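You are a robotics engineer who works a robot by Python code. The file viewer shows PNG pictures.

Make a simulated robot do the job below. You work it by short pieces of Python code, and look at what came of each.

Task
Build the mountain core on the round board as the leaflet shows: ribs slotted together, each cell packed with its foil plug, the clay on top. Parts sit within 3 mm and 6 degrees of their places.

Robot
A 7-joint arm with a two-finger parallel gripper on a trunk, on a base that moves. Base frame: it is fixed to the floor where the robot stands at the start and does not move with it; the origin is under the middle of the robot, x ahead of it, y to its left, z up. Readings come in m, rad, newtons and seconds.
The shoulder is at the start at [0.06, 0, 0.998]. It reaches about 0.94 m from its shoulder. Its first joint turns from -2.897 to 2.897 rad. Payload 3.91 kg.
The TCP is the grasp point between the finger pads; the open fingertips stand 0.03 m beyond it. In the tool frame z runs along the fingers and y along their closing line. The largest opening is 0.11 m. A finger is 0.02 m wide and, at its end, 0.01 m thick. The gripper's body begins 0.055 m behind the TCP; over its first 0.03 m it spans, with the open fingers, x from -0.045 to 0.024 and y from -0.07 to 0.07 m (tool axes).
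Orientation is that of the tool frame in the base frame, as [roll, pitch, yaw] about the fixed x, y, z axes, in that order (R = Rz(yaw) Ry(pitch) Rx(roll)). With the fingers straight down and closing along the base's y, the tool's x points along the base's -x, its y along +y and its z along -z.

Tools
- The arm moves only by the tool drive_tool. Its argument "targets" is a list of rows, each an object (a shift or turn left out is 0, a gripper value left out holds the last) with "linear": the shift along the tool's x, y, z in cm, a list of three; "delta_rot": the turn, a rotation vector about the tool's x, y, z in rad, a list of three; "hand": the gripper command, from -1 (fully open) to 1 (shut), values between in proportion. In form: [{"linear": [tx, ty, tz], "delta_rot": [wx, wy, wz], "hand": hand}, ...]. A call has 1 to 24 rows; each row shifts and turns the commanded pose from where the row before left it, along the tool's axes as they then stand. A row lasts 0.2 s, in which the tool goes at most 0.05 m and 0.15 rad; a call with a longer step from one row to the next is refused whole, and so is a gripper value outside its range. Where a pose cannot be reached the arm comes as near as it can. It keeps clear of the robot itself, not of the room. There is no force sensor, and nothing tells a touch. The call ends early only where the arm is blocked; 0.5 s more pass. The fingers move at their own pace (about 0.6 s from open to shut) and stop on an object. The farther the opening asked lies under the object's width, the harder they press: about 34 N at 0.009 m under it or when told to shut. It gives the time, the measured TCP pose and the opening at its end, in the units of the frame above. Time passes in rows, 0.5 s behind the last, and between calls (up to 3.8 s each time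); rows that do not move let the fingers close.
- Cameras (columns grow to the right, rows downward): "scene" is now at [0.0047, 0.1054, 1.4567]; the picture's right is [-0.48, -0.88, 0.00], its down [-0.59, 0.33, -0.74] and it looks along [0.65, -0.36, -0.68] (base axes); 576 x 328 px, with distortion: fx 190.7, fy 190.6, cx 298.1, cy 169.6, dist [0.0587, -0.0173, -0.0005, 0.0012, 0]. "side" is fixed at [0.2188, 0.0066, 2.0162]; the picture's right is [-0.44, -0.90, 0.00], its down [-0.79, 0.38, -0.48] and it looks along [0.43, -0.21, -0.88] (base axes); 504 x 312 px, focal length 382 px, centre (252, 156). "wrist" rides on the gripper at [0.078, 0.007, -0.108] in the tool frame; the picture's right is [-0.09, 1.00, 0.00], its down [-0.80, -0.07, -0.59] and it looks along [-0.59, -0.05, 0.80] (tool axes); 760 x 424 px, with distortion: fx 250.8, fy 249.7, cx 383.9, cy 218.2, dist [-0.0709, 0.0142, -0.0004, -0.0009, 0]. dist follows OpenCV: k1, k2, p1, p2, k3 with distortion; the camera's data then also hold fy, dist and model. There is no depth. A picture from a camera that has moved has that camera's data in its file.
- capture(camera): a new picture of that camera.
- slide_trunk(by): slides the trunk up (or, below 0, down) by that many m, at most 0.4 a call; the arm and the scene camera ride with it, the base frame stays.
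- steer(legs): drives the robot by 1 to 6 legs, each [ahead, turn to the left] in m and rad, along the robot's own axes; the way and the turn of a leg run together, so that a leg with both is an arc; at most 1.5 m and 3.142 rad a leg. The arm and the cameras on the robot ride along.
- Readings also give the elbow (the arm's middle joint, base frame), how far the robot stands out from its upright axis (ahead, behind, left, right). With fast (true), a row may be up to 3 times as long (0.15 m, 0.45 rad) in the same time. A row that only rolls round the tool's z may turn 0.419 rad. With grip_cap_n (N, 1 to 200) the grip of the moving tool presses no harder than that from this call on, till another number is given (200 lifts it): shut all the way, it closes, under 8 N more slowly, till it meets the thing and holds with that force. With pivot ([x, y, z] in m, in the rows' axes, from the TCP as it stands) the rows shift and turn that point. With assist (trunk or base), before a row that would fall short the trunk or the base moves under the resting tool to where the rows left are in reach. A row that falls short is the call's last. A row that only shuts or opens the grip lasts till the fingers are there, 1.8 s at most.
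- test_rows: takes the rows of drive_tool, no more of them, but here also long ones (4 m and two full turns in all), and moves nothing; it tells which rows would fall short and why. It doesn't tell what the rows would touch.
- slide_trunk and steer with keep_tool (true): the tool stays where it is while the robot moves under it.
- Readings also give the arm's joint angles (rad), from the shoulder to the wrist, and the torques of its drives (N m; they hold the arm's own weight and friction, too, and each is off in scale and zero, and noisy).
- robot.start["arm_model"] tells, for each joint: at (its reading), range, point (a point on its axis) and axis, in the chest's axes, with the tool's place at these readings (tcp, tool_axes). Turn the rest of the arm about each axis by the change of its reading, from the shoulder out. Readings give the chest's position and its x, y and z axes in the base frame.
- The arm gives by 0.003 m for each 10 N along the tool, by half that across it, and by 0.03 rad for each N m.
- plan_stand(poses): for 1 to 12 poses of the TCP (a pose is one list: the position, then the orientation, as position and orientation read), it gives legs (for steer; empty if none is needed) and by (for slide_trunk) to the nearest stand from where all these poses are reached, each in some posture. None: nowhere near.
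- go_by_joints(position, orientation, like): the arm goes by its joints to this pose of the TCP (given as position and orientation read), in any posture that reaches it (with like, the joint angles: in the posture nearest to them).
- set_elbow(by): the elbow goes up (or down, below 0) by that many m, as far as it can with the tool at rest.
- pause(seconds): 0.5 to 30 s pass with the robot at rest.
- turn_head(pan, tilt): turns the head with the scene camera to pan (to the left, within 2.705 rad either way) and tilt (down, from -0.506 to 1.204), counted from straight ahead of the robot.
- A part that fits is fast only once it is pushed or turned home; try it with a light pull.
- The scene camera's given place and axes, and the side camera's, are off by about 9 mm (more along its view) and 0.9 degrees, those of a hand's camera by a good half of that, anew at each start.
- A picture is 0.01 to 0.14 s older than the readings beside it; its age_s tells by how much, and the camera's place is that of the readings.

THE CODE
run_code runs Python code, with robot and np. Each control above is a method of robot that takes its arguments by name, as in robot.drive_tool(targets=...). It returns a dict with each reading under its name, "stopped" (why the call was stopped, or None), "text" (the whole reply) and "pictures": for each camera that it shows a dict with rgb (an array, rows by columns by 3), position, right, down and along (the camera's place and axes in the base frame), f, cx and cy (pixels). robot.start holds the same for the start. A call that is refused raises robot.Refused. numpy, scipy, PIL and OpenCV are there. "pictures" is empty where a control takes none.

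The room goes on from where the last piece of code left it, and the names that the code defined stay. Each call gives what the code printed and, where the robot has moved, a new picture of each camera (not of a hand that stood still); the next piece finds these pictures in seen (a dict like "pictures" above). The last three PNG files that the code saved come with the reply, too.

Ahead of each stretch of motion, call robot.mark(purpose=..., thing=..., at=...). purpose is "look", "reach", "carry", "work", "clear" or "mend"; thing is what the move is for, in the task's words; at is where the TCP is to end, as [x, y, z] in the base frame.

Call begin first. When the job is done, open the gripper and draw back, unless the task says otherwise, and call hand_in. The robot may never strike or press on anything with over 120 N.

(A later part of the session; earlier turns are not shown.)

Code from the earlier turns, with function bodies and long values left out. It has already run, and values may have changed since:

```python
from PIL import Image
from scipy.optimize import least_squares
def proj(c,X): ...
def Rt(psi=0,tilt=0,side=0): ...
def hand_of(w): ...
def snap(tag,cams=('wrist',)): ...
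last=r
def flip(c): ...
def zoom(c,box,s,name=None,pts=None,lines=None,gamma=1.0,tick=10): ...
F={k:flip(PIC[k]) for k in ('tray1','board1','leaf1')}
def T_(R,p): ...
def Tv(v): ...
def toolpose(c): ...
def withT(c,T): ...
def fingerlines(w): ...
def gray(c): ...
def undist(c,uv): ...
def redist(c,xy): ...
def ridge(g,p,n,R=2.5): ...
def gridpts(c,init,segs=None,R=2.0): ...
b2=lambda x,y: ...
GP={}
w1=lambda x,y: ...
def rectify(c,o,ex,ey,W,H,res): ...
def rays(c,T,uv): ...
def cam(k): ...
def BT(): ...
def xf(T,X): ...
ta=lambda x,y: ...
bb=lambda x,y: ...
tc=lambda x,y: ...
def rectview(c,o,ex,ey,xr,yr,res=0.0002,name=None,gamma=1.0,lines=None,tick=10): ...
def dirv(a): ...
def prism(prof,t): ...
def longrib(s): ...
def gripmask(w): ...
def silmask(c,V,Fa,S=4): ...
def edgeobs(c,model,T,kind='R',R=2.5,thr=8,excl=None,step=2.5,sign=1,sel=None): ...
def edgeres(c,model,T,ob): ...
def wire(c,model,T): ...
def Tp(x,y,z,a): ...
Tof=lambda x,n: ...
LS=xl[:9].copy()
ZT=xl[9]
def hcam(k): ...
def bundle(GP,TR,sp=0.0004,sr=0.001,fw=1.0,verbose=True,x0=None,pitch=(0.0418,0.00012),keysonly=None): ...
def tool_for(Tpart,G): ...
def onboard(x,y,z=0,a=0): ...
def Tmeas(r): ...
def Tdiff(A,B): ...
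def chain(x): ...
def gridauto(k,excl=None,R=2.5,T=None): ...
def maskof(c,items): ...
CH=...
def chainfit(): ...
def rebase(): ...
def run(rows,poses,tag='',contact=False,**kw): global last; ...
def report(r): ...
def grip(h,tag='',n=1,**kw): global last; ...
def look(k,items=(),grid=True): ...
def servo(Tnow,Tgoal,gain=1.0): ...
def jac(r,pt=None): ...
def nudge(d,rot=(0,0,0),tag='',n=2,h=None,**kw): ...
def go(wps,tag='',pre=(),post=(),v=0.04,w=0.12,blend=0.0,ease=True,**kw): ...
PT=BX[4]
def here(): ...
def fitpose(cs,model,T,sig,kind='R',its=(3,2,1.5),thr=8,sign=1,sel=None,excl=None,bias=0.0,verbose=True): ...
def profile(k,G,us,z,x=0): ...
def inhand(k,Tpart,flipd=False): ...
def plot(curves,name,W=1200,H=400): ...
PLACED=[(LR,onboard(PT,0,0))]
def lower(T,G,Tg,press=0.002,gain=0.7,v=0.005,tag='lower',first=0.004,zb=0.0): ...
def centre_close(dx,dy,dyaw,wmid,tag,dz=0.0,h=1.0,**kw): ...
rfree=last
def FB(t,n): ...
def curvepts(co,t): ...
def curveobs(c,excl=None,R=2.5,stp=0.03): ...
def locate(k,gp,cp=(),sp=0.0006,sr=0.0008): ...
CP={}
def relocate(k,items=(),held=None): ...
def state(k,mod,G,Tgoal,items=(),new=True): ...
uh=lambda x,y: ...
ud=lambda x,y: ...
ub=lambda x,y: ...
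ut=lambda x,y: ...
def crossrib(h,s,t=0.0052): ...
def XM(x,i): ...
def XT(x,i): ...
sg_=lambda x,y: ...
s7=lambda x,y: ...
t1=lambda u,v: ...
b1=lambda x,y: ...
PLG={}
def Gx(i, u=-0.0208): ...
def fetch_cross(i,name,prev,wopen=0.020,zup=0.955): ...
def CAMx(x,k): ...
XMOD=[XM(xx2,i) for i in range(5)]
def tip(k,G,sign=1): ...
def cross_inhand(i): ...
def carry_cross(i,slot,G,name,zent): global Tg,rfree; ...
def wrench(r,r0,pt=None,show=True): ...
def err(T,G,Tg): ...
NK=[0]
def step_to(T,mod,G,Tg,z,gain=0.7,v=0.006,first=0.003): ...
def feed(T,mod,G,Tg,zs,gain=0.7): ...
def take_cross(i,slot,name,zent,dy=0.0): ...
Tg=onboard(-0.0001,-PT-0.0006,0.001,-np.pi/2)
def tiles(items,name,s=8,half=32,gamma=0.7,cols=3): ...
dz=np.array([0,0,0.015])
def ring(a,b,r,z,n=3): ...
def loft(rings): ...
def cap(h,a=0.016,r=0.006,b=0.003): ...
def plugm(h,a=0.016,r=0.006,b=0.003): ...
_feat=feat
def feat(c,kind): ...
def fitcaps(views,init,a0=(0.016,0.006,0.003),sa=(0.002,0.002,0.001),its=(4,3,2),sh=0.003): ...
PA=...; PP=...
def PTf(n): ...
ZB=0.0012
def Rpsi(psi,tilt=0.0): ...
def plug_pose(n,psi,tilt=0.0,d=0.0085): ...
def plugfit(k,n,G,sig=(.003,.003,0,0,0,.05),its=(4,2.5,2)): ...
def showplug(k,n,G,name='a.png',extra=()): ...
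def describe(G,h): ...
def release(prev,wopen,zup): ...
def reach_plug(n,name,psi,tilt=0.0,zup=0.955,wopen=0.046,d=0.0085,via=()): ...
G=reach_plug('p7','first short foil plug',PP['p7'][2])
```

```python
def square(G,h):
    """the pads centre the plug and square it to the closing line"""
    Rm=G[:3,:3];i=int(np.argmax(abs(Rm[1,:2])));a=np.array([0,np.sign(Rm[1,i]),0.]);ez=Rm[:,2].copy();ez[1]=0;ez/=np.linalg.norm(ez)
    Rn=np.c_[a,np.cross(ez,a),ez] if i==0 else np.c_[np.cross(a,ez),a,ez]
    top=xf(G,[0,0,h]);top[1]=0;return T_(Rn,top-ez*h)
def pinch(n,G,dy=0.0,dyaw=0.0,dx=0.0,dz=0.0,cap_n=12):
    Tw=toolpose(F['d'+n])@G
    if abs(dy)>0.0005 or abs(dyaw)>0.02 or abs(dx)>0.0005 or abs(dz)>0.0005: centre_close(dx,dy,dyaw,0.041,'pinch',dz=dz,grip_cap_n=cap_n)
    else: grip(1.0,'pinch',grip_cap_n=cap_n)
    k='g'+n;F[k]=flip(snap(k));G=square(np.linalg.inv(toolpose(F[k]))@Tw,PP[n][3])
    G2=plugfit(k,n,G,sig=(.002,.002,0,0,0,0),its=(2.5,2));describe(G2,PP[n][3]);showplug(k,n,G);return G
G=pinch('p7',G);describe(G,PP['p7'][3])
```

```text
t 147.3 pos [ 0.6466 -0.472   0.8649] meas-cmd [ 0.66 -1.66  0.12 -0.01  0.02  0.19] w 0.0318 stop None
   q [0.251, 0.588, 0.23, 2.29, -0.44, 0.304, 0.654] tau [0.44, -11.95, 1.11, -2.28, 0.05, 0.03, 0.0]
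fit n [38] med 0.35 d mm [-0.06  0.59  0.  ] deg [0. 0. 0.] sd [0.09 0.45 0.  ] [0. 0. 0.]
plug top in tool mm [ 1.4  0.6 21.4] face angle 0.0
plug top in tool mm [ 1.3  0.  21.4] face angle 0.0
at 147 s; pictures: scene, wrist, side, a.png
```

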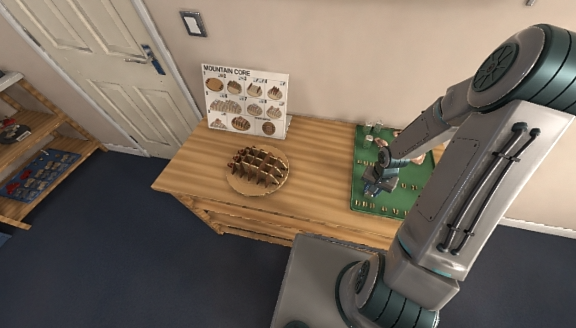

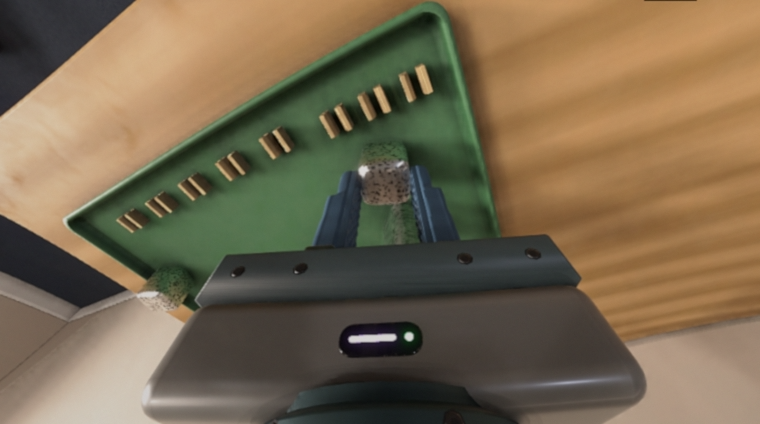

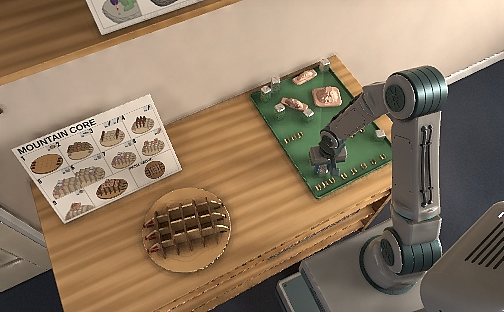

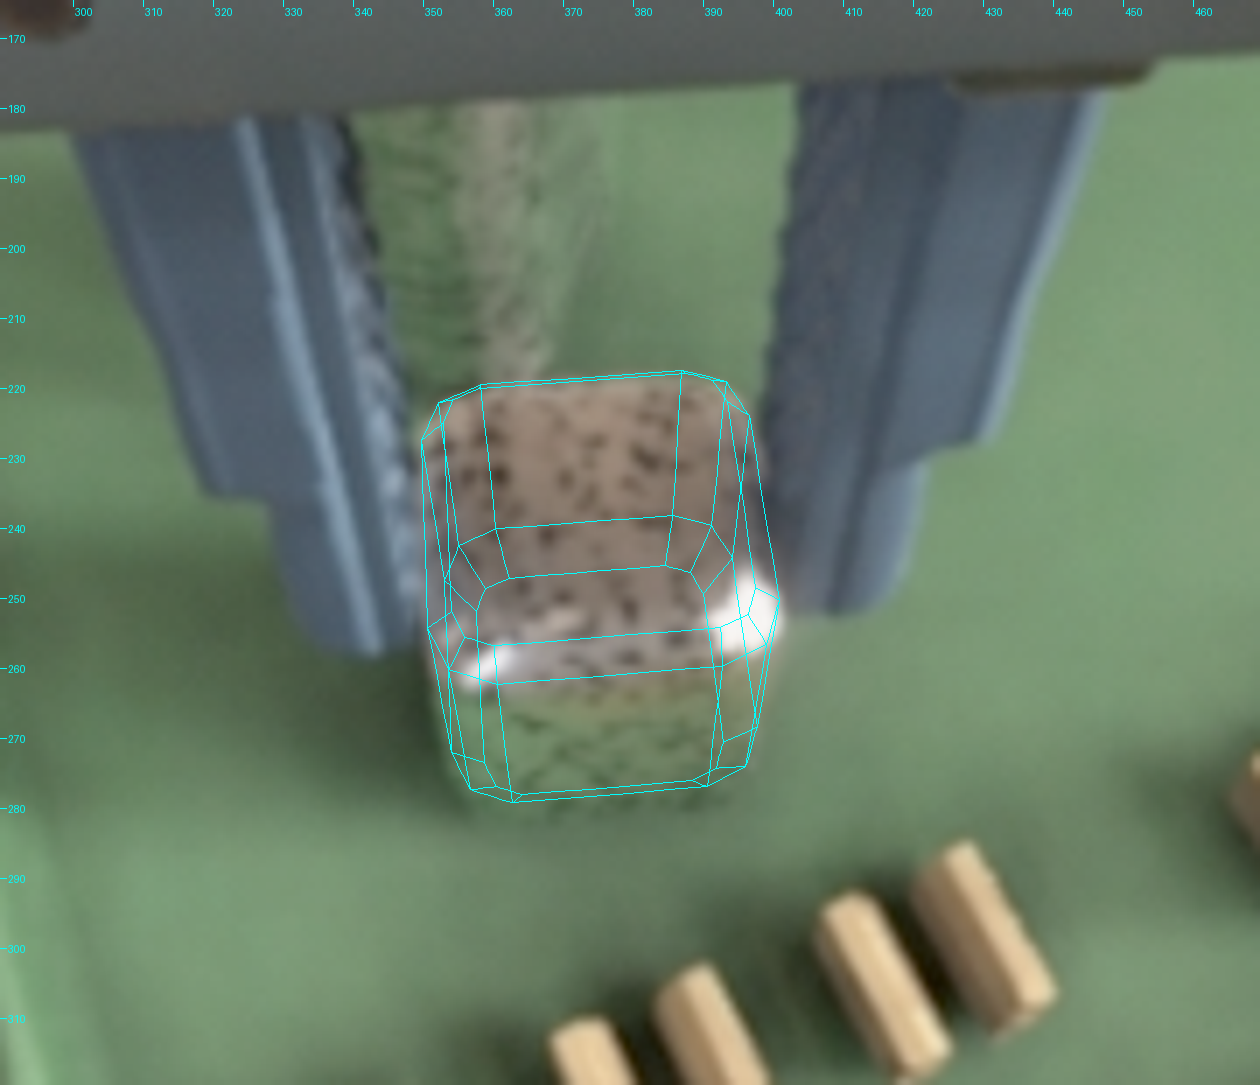

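```python
HR={1.5:LS[2],0.5:LS[3],-0.5:LS[3],-1.5:LS[4]}
def goal_for(G,cx,cy,psi_b,z=ZB):
    """upright part at board (cx,cy), turned so that the tool heading is psi_b in the board frame"""
    best=None
    for a in(0,np.pi/2,np.pi,-np.pi/2):
        Tg=onboard(cx,cy,z,a);p,R=tool_for(Tg,G);s=R[:,1]@(BT()[:3,:3]@np.array([-np.sin(psi_b),np.cos(psi_b),0]))
        if best is None or s>best[0]: best=(s,Tg)
    return best[1]
def carry_plug(n,G,row,col,name,psi_b=np.pi/2,via=(),zc=None,v=0.048):
    global Tg,rfree
    Tg=goal_for(G,row*PT-0.0001,col*PT-0.0002,psi_b);pg,Rg=tool_for(Tg,G);p0=here()
    zc=zc or pg[2]+0.075+0.018
    robot.mark(purpose='carry',thing=name,at=[float(a) for a in pg+[0,0,0.018]])
    go([([p0[0],p0[1],zc],None,None)]+list(via)+[([pg[0],pg[1],zc],Rg,None),(pg+[0,0,0.080],Rg,None)],'carry',v=[0.035]+[v]*len(via)+[v,0.015],w=0.14,blend=0.5)
    k='p'+n;m=plugm(PP[n][3],*PA);T=state(k,m,G,Tg,PLACED);rfree=last
    G2=plugfit(k,n,G,sig=(.002,.002,0,0,0,0),its=(2.5,2));describe(G2,PP[n][3])
    showplug(k,n,G,'a.png');zoom(hcam(k),(200,165,560,424),4,'b.png',lines=sum([wire(cam(k),*p) for p in PLACED],[]),pts=[p for *_,p in GP[k]+CP[k]]);return T
T=carry_plug('p7',G,0.5,1.5,'first short foil plug')
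```

```text
carry rows 18
t 151.4 pos [0.6961 0.0818 0.9563] meas-cmd [-0.91 -1.63  0.77 -0.25  0.24  0.19] w 0.0318 stop None
   q [-0.599, 1.114, 0.756, 0.995, -0.7, 1.264, -0.178] tau [0.62, -19.92, 3.84, -4.46, 0.02, 0.03, 0.04]
locate n 0 128 med px 0.19 shift [-0.38  0.83  0.71  0.01  0.02  0.01]
part - goal (mm, deg; board axes) [-1.34 -1.12 81.22 -0.22  0.21  0.22]
fit n [38] med 0.68 d mm [-0.6   0.44  0.  ] deg [0. 0. 0.] sd [0.11 0.51 0.  ] [0. 0. 0.]
plug top in tool mm [ 1.9  0.4 21.4] face angle 0.0
at 151 s; pictures: scene, wrist, side, a.png, b.png
```

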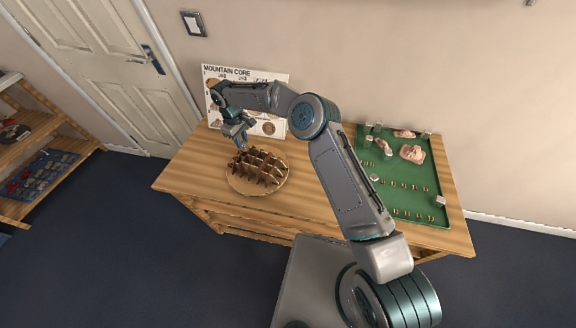

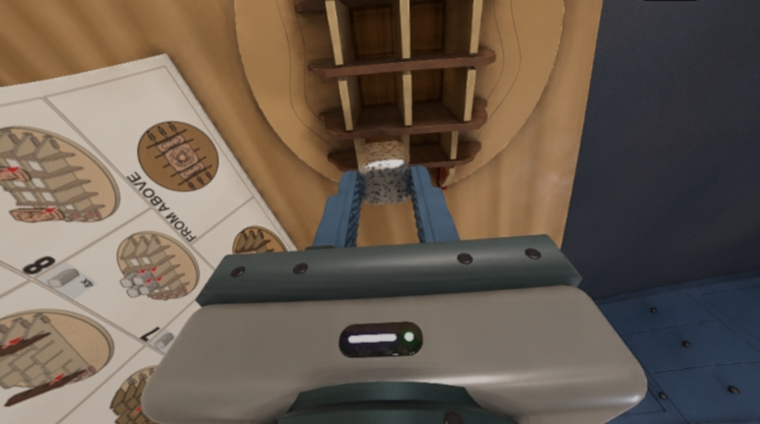

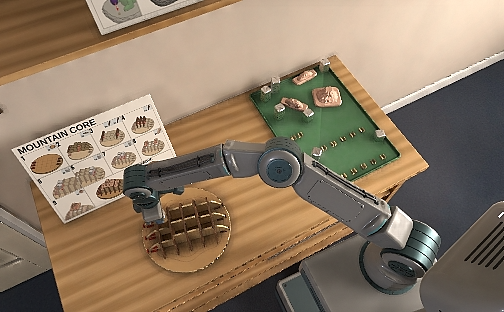

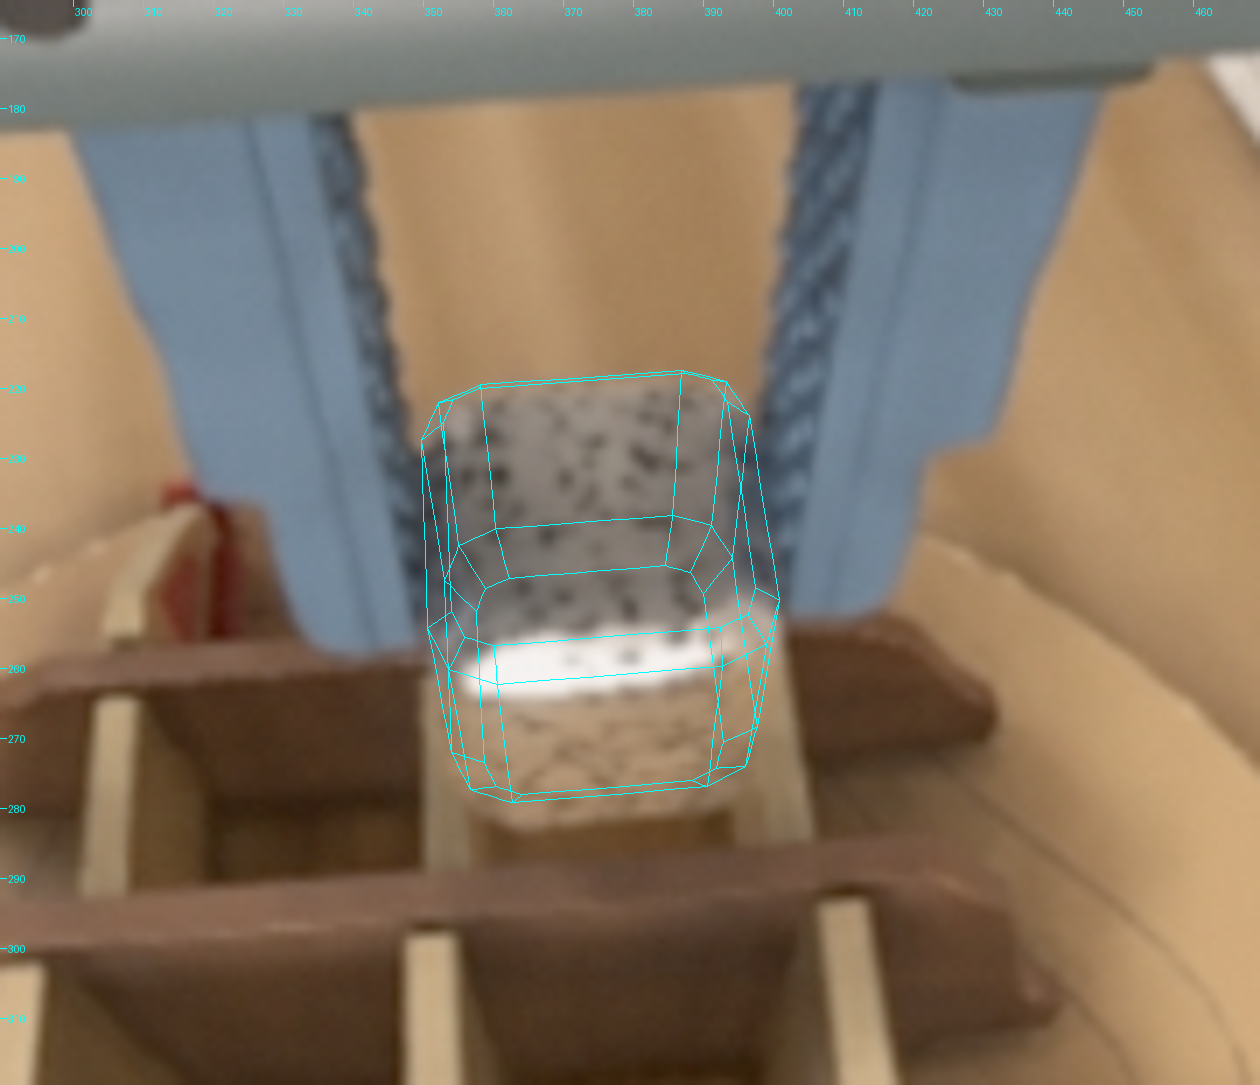

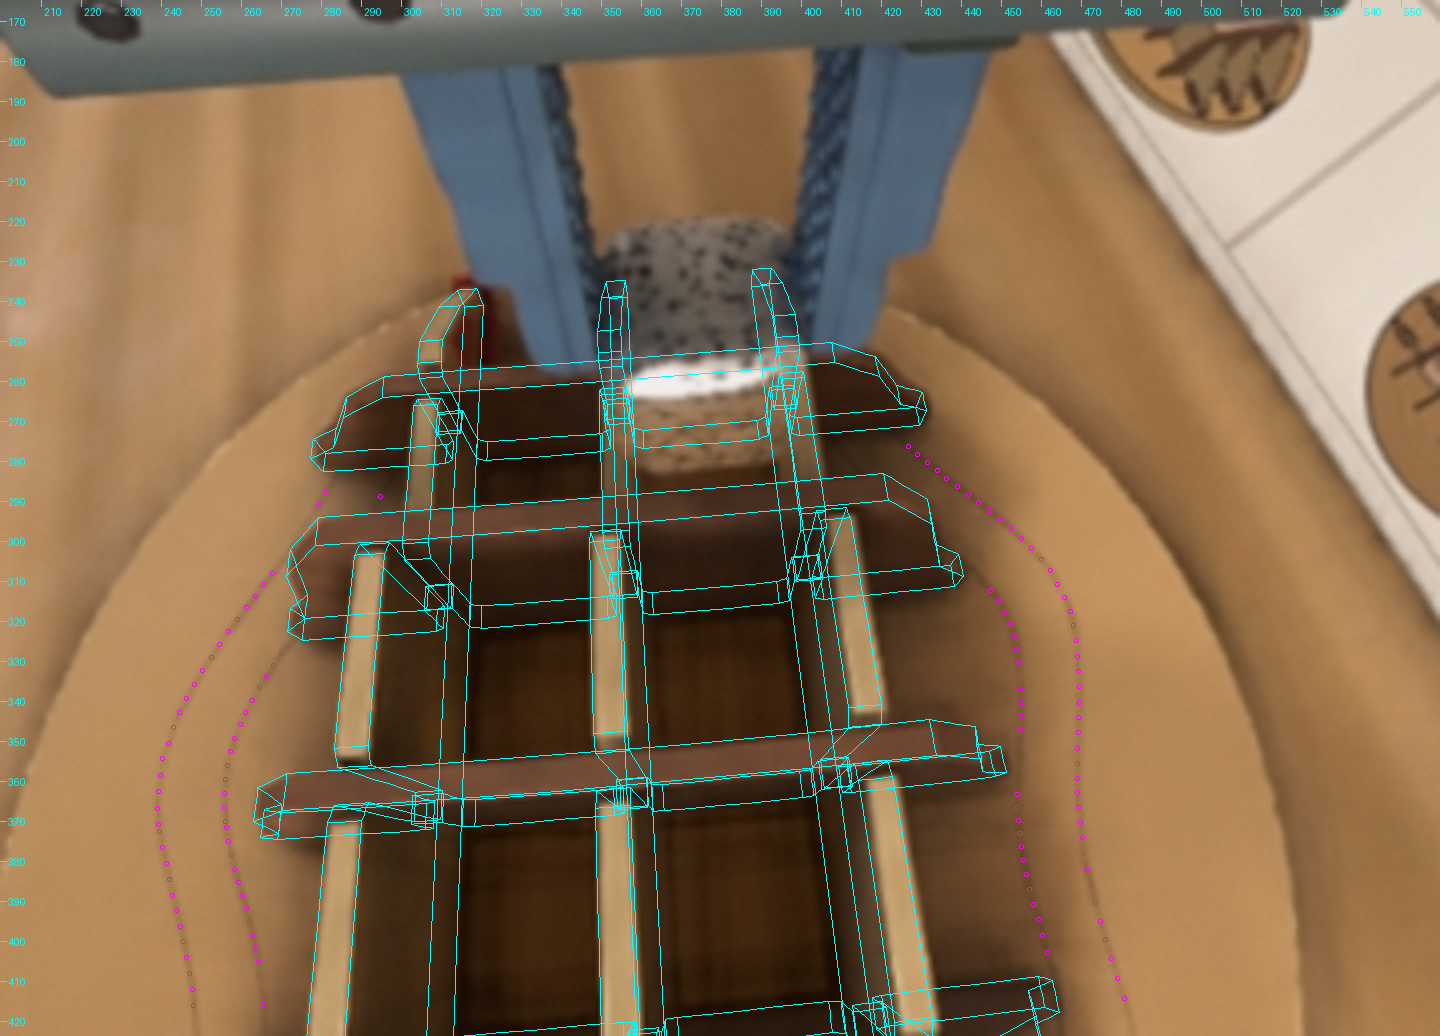

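```python
PA=np.array([0.016,0.006,0.003])
def plugm(h,a=0.016,r=0.006,b=0.003): return loft([ring(a-0.0024,a-0.0024,r-0.002,0),ring(a,a,r,0.003),ring(a,a,r,h-b),ring(a-b*0.8,a-b*0.8,max(r-b*0.8,0.001),h)])
def relz(G,hr,gap=0.002):
    tips=xf(np.linalg.inv(G),[[0.01,0,0.0304],[-0.01,0,0.0304]]);return hr+gap-tips[:,2].min()
def insert_plug(n,T,G,col,gain=0.7,mid=None):
    m=plugm(PP[n][3],*PA);z=relz(G,HR[col]);print('release height',z)
    if mid: 
        T,e,w=step_to(T,m,G,Tg,mid,gain=gain,v=0.012,first=0.004);gain=0.5
        if e[2]-mid*1e3>2 or w[2]>4: print('HELD UP');return T
    T,e,w=step_to(T,m,G,Tg,z,gain=gain,v=0.012,first=0.004);k='s%d'%NK[0]
    G2=plugfit(k,n,G,sig=(.002,.002,0,0,0,0),its=(2.5,2));describe(G2,PP[n][3])
    showplug(k,n,G,'a.png');return T
G=T_(np.eye(3),[0.0005,0,0])@G
T=insert_plug('p7',T,G,1.5)
```

```text
release height 0.017898518132262037
down rows 7
t 153.3 pos [0.6976 0.0847 0.8926] meas-cmd [-0.19  0.31  0.31 -0.2  -0.11  0.25] w 0.0318 stop None
   q [-0.616, 1.196, 0.71, 1.004, -0.726, 1.161, -0.164] tau [-0.3, -19.65, 3.84, -4.48, 0.02, 0.04, -0.01]
locate n 0 97 med px 0.23 shift [ 0.64 -0.43  0.3  -0.02  0.    0.02]
part - goal (mm, deg; board axes) [ 1.59  0.77 17.45 -0.01 -0.3   0.14]
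force on tool (board axes) [ 0.61 -0.52  0.28  0.13  0.13 -0.05]
fit n [20] med 0.17 d mm [-0.03  0.08  0.  ] deg [0. 0. 0.] sd [0.11 0.57 0.  ] [0. 0. 0.]
plug top in tool mm [ 1.9  0.1 21.4] face angle 0.0
at 153 s; pictures: scene, wrist, side, a.png
```

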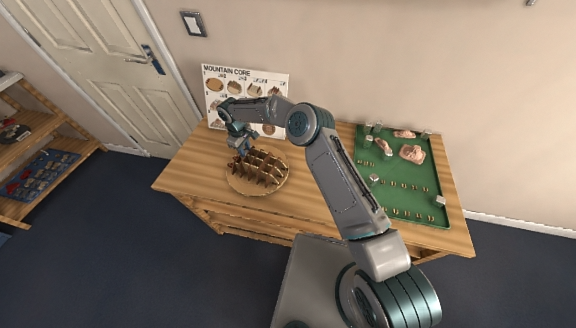

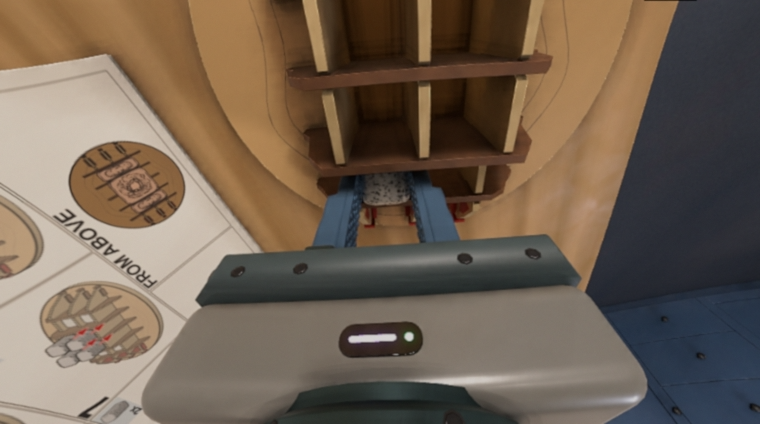

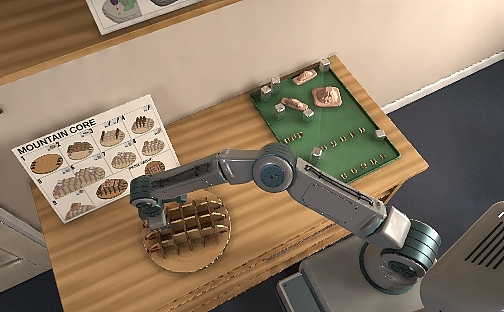

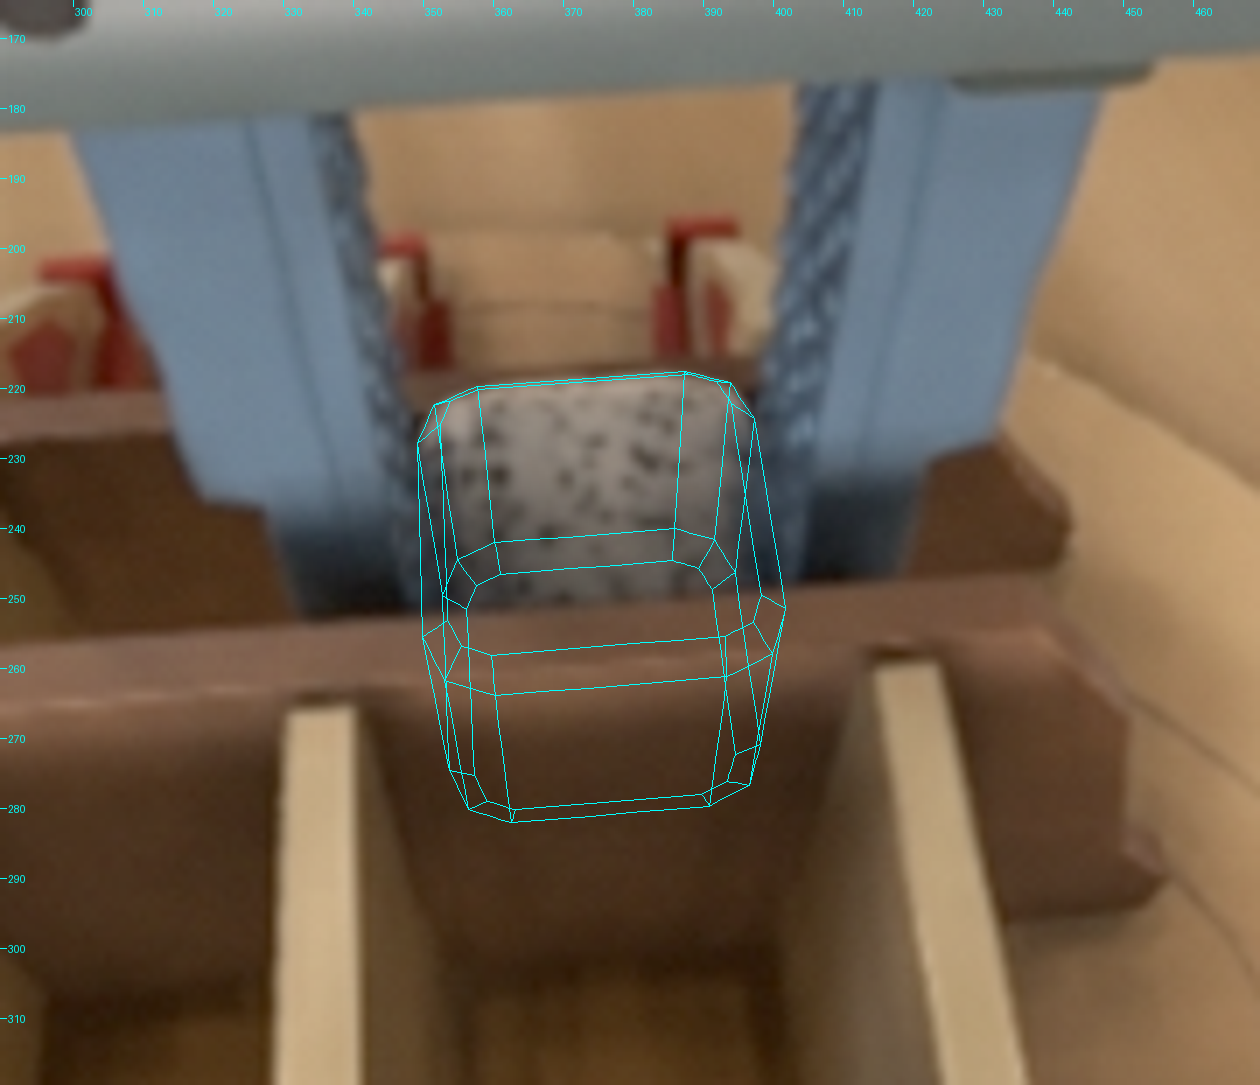

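```python
def trim(T,m,G,z,gain=0.8):
    e=err(T,G,Tg);nudge([-gain*e[0],-gain*e[1],z*1e3-e[2]],tag='trim',n=2)
    NK[0]+=1;k='s%d'%NK[0];return state(k,m,G,Tg,PLACED)
T=trim(T,plugm(PP['p7'][3],*PA),G,0.0172)
```

```text
t 154.0 pos [0.6962 0.084  0.8929] meas-cmd [ 0.03  0.43  1.31 -0.17 -0.15  0.27] w 0.0318 stop None
   q [-0.616, 1.192, 0.71, 1.009, -0.726, 1.159, -0.162] tau [0.57, -20.13, 3.89, -4.4, 0.04, 0.0, 0.06]
locate n 0 98 med px 0.22 shift [ 0.41  0.29  0.17 -0.01  0.    0.01]
part - goal (mm, deg; board axes) [ 0.38  0.96 17.75 -0.02 -0.27  0.16]
at 154 s; pictures: scene, wrist, side
```

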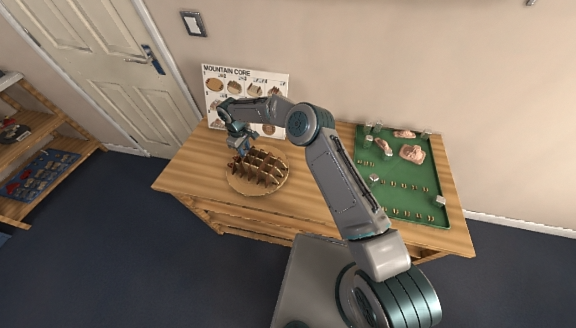

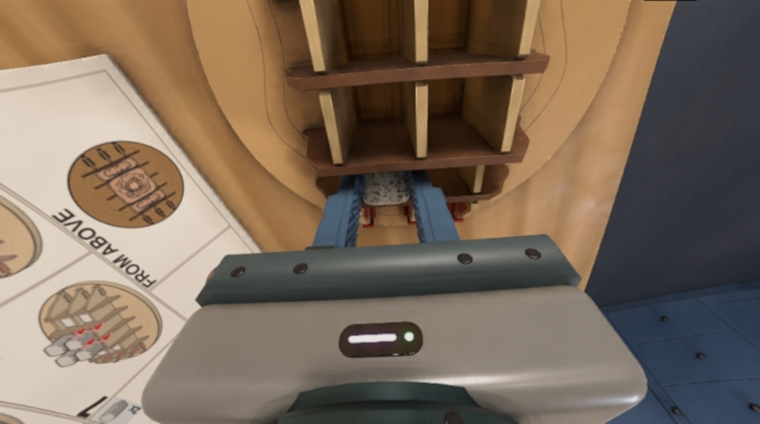

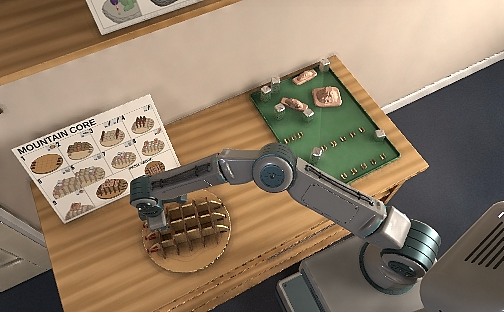

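```python
PLUGS={}
def drop(n,name,wopen=0.046):
    p0=here();robot.mark(purpose='clear',thing=name,at=[float(p0[0]),float(p0[1]),0.955])
    grip(hand_of(wopen),'open');k='r'+n;F[k]=flip(snap(k));relocate(k,PLACED+[(plugm(PP[n][3],*PA),Tg)])
    c=cam(k);m=cap(PP[n][3],*PA);PLUGS[n]=Tg
    u,v=proj(c,xf(Tg,[0,0,PP[n][3]]))[0];box=(u-50,v-45,u+50,v+40)
    a=zoom(c,box,8,lines=wire(c,m,Tg),gamma=0.6);b=zoom(c,box,8,gamma=0.6);im=Image.new('RGB',(a.width*2,a.height));im.paste(a,(0,0));im.paste(b,(a.width,0));im.save('a.png')
drop('p7','first short foil plug')
```

```text
t 154.5 pos [0.6963 0.0842 0.8927] meas-cmd [ 0.29  0.17  0.72 -0.24 -0.12  0.23] w 0.0458 stop None
   q [-0.616, 1.194, 0.709, 1.007, -0.726, 1.161, -0.162] tau [0.28, -19.98, 3.77, -4.57, 0.02, 0.1, 0.02]
locate n 0 98 med px 0.24 shift [ 0.31  0.67  0.41 -0.01  0.    0.02]
at 155 s; pictures: scene, wrist, side, a.png
```

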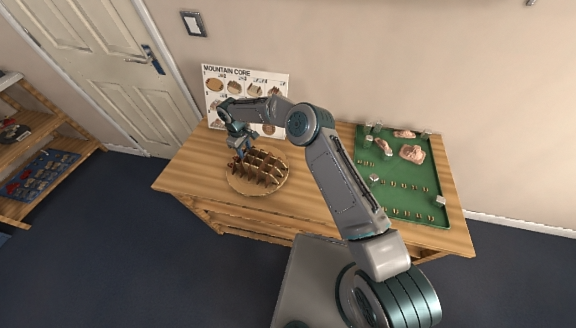

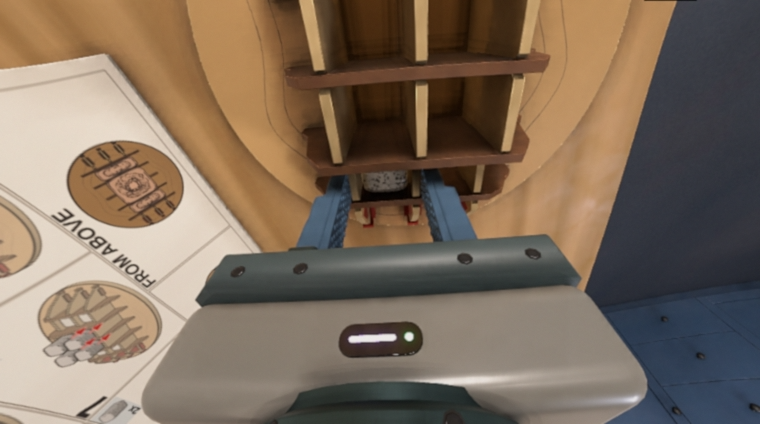

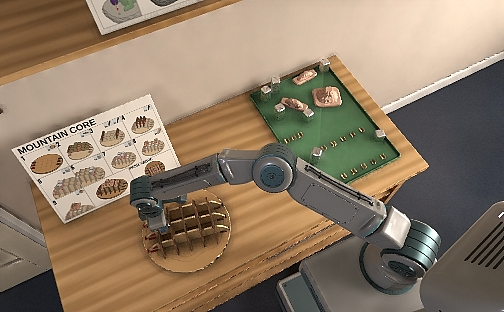

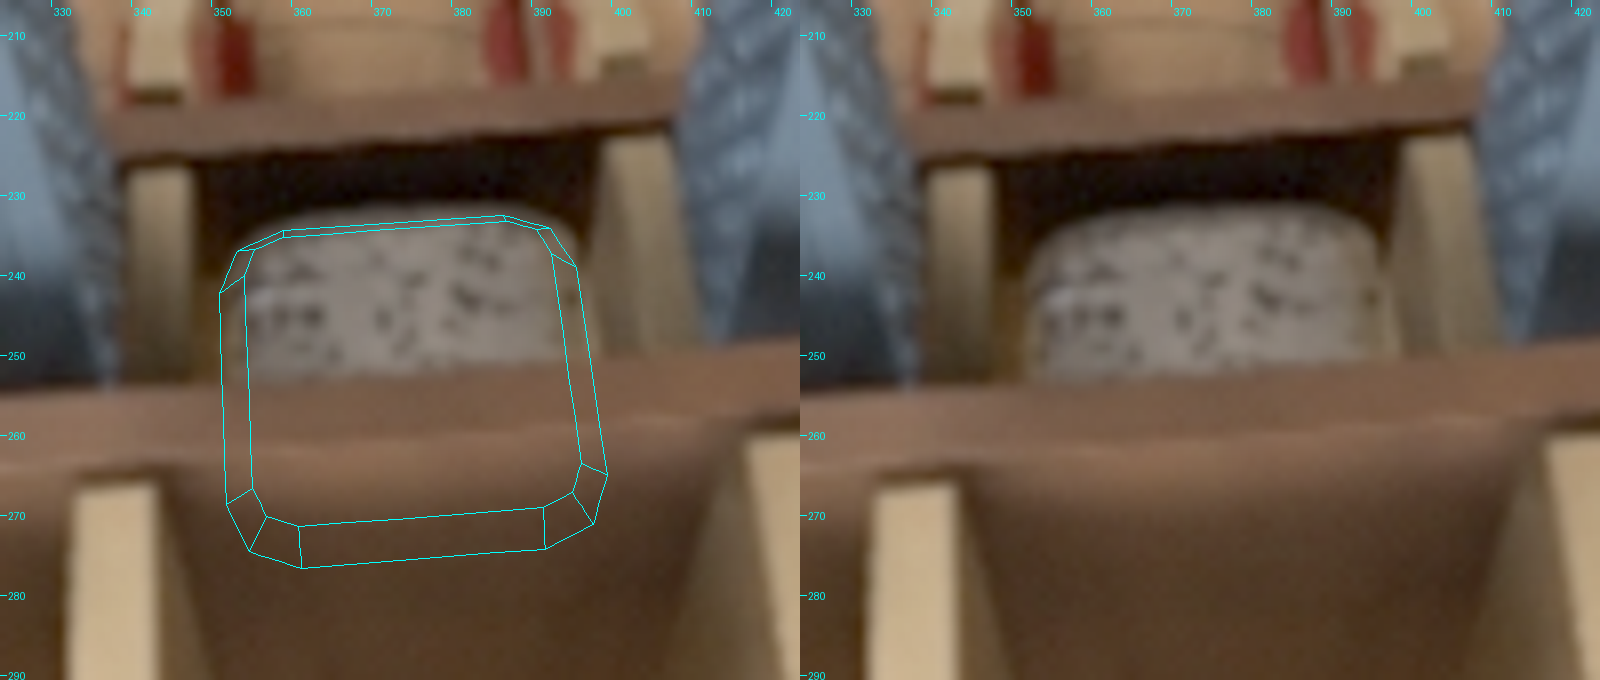

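```python
G=reach_plug('p8','second short foil plug',PP['p8'][2]+np.pi/2)
```

```text
to p8 rows 23
t 159.5 pos [ 0.6799 -0.7322  0.8679] meas-cmd [1.61 1.01 2.68 0.09 0.01 0.37] w 0.0458 stop None
   q [1.105, 0.867, 0.677, 1.871, -0.822, 0.709, -1.257] tau [0.07, -15.3, 3.66, -3.08, -0.12, -0.05, 0.06]
fit n [53] med 0.64 d mm [ 0.93 -0.59  0.  ] deg [ 0.    0.   -0.54] sd [0.11 0.12 0.  ] [0.   0.   0.86]
plug top in tool mm [ 2.7  0.4 24.2] face angle -0.9
at 160 s; pictures: scene, wrist, side, a.png
```

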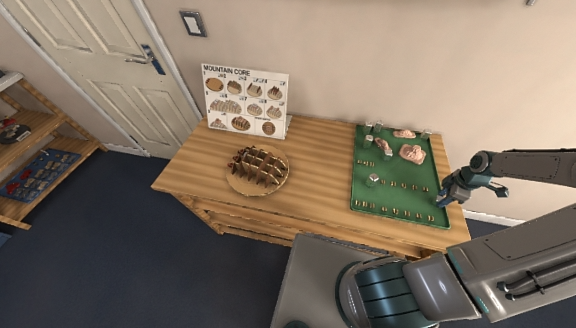

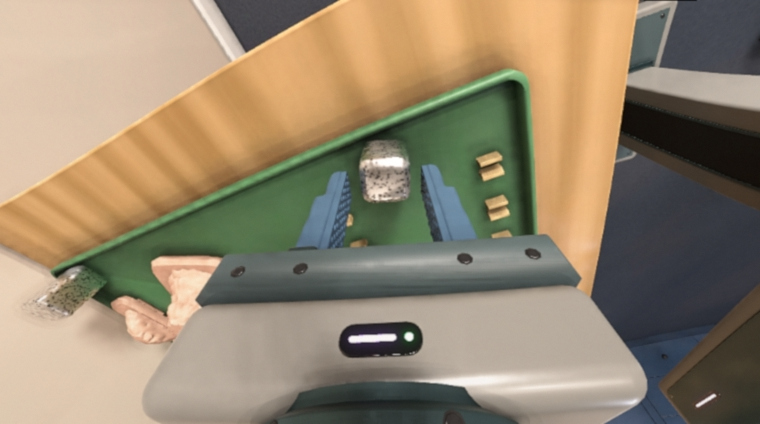

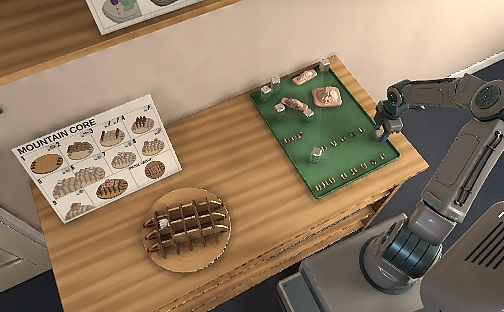

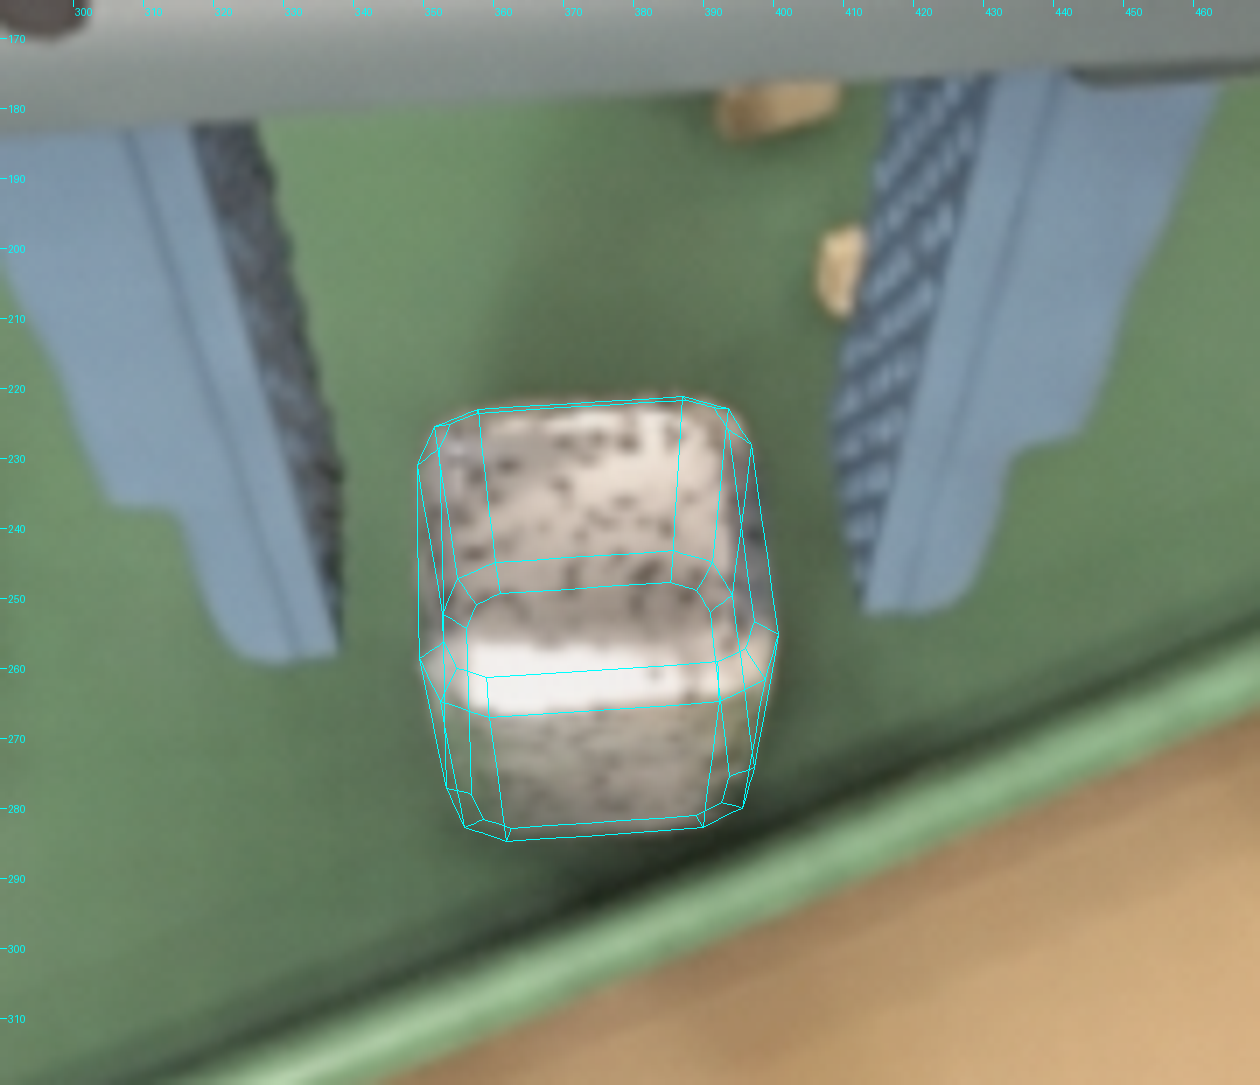

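```python
G=pinch('p8',G,dx=0.002,dz=0.0022);describe(G,PP['p8'][3])
```

```text
pinch rows 3
t 161.6 pos [ 0.6808 -0.7354  0.8646] meas-cmd [ 2.4  -0.54  1.98  0.08 -0.08  0.12] w 0.0321 stop None
   q [1.107, 0.873, 0.672, 1.864, -0.822, 0.707, -1.26] tau [0.52, -14.57, 3.55, -3.46, 0.07, 0.11, -0.07]
fit n [35] med 0.94 d mm [-0.28 -0.46  0.  ] deg [0. 0. 0.] sd [0.39 0.13 0.  ] [0. 0. 0.]
plug top in tool mm [-0.1  0.3 21.4] face angle 0.0
plug top in tool mm [-0.6  0.  21.4] face angle 0.0
at 162 s; pictures: scene, wrist, side, a.png
```

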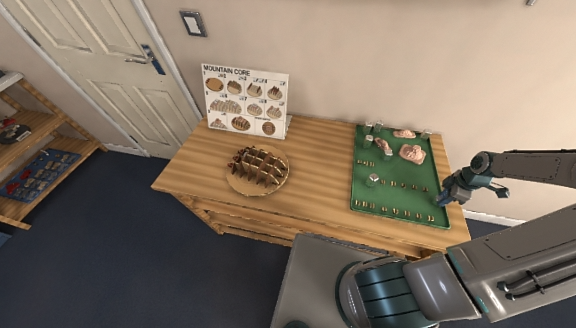

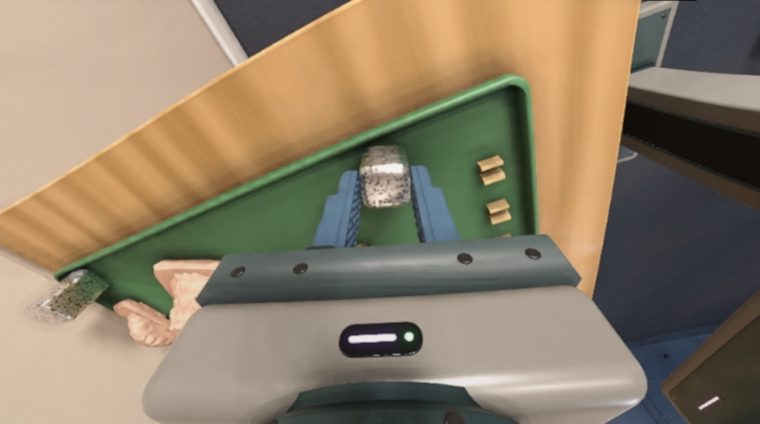

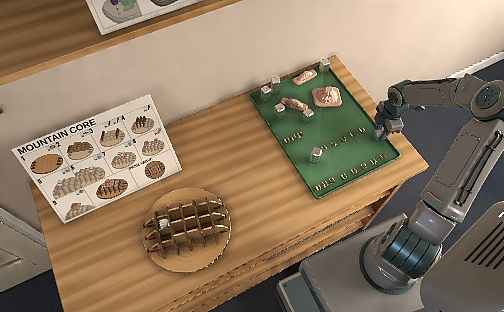

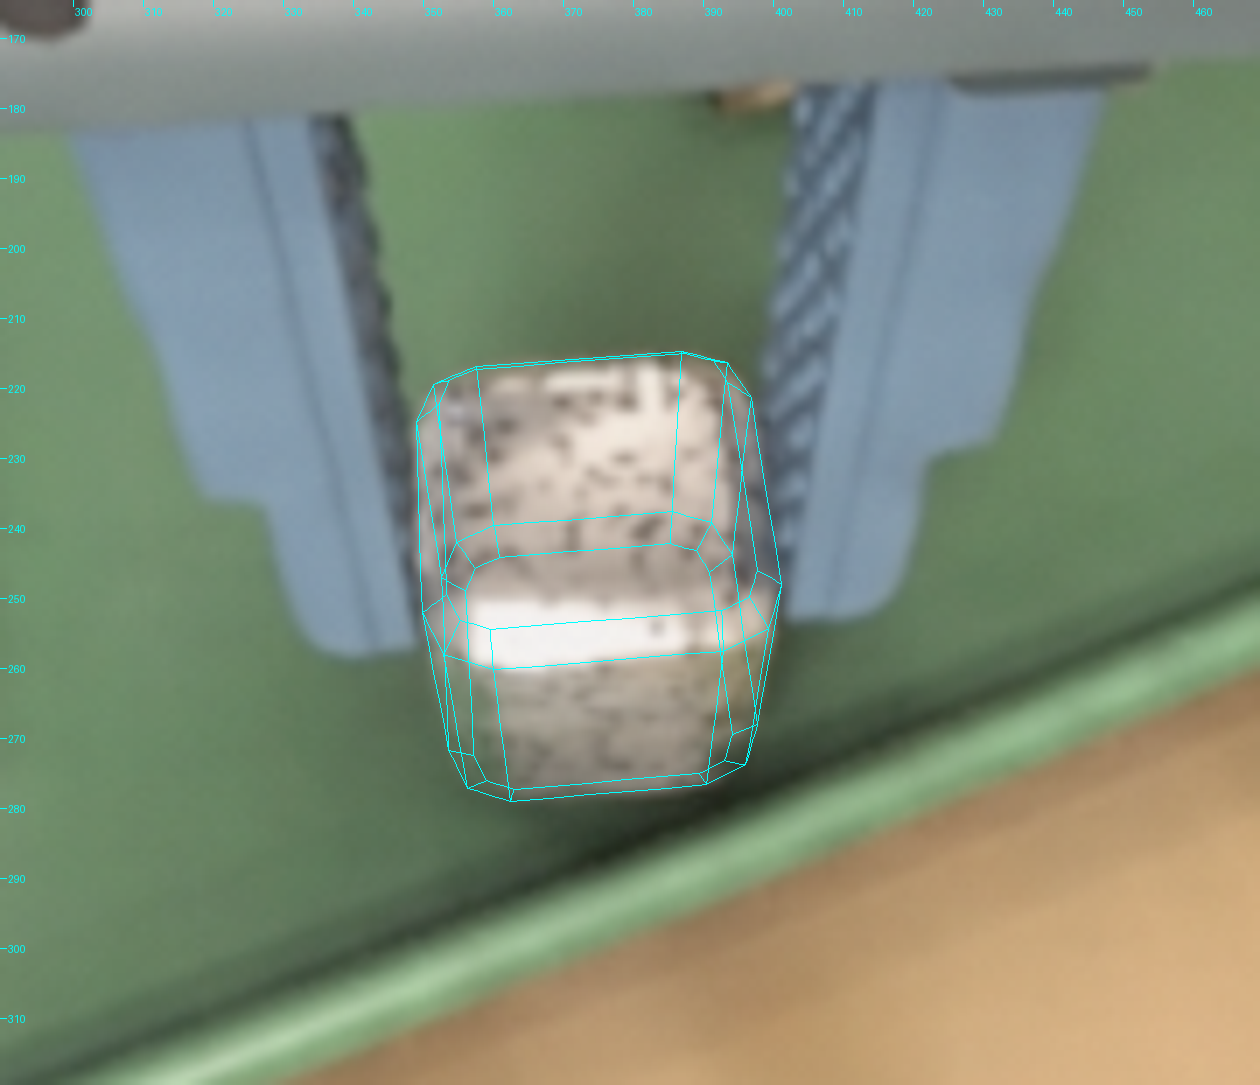

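```python
chainfit();Tc=CH['C0'].copy();o=[]
for d,M_,w_ in zip(CH['D'],CH['M'],CH['W']):
    Tc=Tc@d
    if w_>0:o.append(np.r_[Tc[:3,3],Tdiff(M_,Tc)])
print(np.round(np.array(o),2))
G=T_(np.eye(3),[0.0002,0,0])@G
T=carry_plug('p8',G,-0.5,1.5,'second short foil plug')
```

```text
[[ 0.7  -0.58  1.1  -1.56  0.54  0.17 -0.1  -0.   -0.23]
 [ 0.63 -0.    0.99 -1.42 -0.22 -0.2  -0.38  0.06 -0.37]
 [ 0.87  0.12  1.03  1.93  0.79 -0.5  -0.19  0.05 -0.37]
 [ 0.87  0.08  0.92  1.84 -2.08  0.53 -0.18 -0.01  0.19]
 [ 0.65  0.    0.95  1.1   0.53 -0.24  0.09 -0.26  0.02]
 [ 0.76 -0.6   0.95 -0.95  0.27  0.42 -0.    0.07 -0.04]
 [ 0.77 -0.6   0.88 -0.57 -0.03 -0.46  0.04 -0.06 -0.26]
 [ 0.77 -0.6   0.88 -0.06 -0.19 -0.97  0.05 -0.06 -0.28]
 [ 0.7   0.02  0.91 -0.41  1.1  -0.74 -0.04  0.06 -0.08]
 [ 0.71  0.02  0.9  -0.45  0.22 -0.37 -0.12  0.22  0.02]
 [ 0.81 -0.58  0.88 -0.07  0.86  1.12  0.24 -0.06 -0.07]
 [ 0.67  0.02  0.91  0.08  1.01  0.1   0.13  0.12 -0.13]
 [ 0.84 -0.41  0.88 -0.12  0.1  -2.04 -0.02  0.07 -0.3 ]
 [ 0.84 -0.41  0.88 -0.25 -0.36 -1.38 -0.05  0.04  0.05]
 [ 0.62  0.03  0.9   0.37 -0.71  0.35  0.24  0.12  0.06]
 [ 0.65 -0.7   0.85 -0.52 -1.13  0.33  0.1  -0.11  0.  ]
 [ 0.66  0.11  0.91 -0.53 -0.74 -0.23 -0.13  0.03  0.1 ]
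 [ 0.65 -0.66  0.86  0.33 -0.03 -1.01  0.04  0.09 -0.01]
 [ 0.63 -0.06  0.93  0.38  1.35  0.08  0.24 -0.15 -0.1 ]
 [ 0.65 -0.62  0.88  0.13 -0.21  0.52  0.16 -0.17  0.04]
 [ 0.65  0.07  0.97  1.17 -0.67  0.41  0.13  0.09  0.03]
 [ 0.65 -0.58  0.88 -0.02  2.12  0.39  0.3  -0.07 -0.22]
 [ 0.65  0.03  0.97 -1.9   0.44 -0.17  0.12 -0.04  0.35]
 [ 0.64 -0.53  0.88  0.23 -0.74 -0.56 -0.02  0.07  0.05]
 [ 0.64 -0.01  0.97 -0.4  -0.34 -1.24  0.22 -0.15  0.23]
 [ 0.65 -0.47  0.87  0.42 -1.58  0.07  0.03  0.01  0.17]
 [ 0.7   0.08  0.96 -0.73 -1.62  0.66 -0.24  0.24  0.16]
 [ 0.7   0.08  0.89  0.1   0.4   1.23 -0.16 -0.14  0.25]
 [ 0.68 -0.73  0.87  1.36  1.01  2.48  0.11  0.01  0.35]
 [ 0.68 -0.74  0.86  2.28 -0.5   1.87  0.09 -0.08  0.11]]
carry rows 23
t 166.6 pos [0.6567 0.0887 0.9557] meas-cmd [ 1.45 -0.04  0.15 -0.08 -0.09  0.09] w 0.0321 stop None
   q [-0.614, 1.058, 0.756, 1.126, -0.698, 1.199, -0.084] tau [0.56, -19.34, 4.35, -4.53, -0.08, -0.02, 0.11]
locate n 0 124 med px 0.21 shift [-0.53  0.79  0.01  0.01  0.01  0.02]
part - goal (mm, deg; board axes) [ 0.78  0.76 80.32 -0.02 -0.14  0.12]
fit n [30] med 0.45 d mm [-0.1   0.09  0.  ] deg [0. 0. 0.] sd [0.31 0.1  0.  ] [0. 0. 0.]
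plug top in tool mm [-0.4  0.1 21.4] face angle 0.0
at 167 s; pictures: scene, wrist, side, a.png, b.png
```

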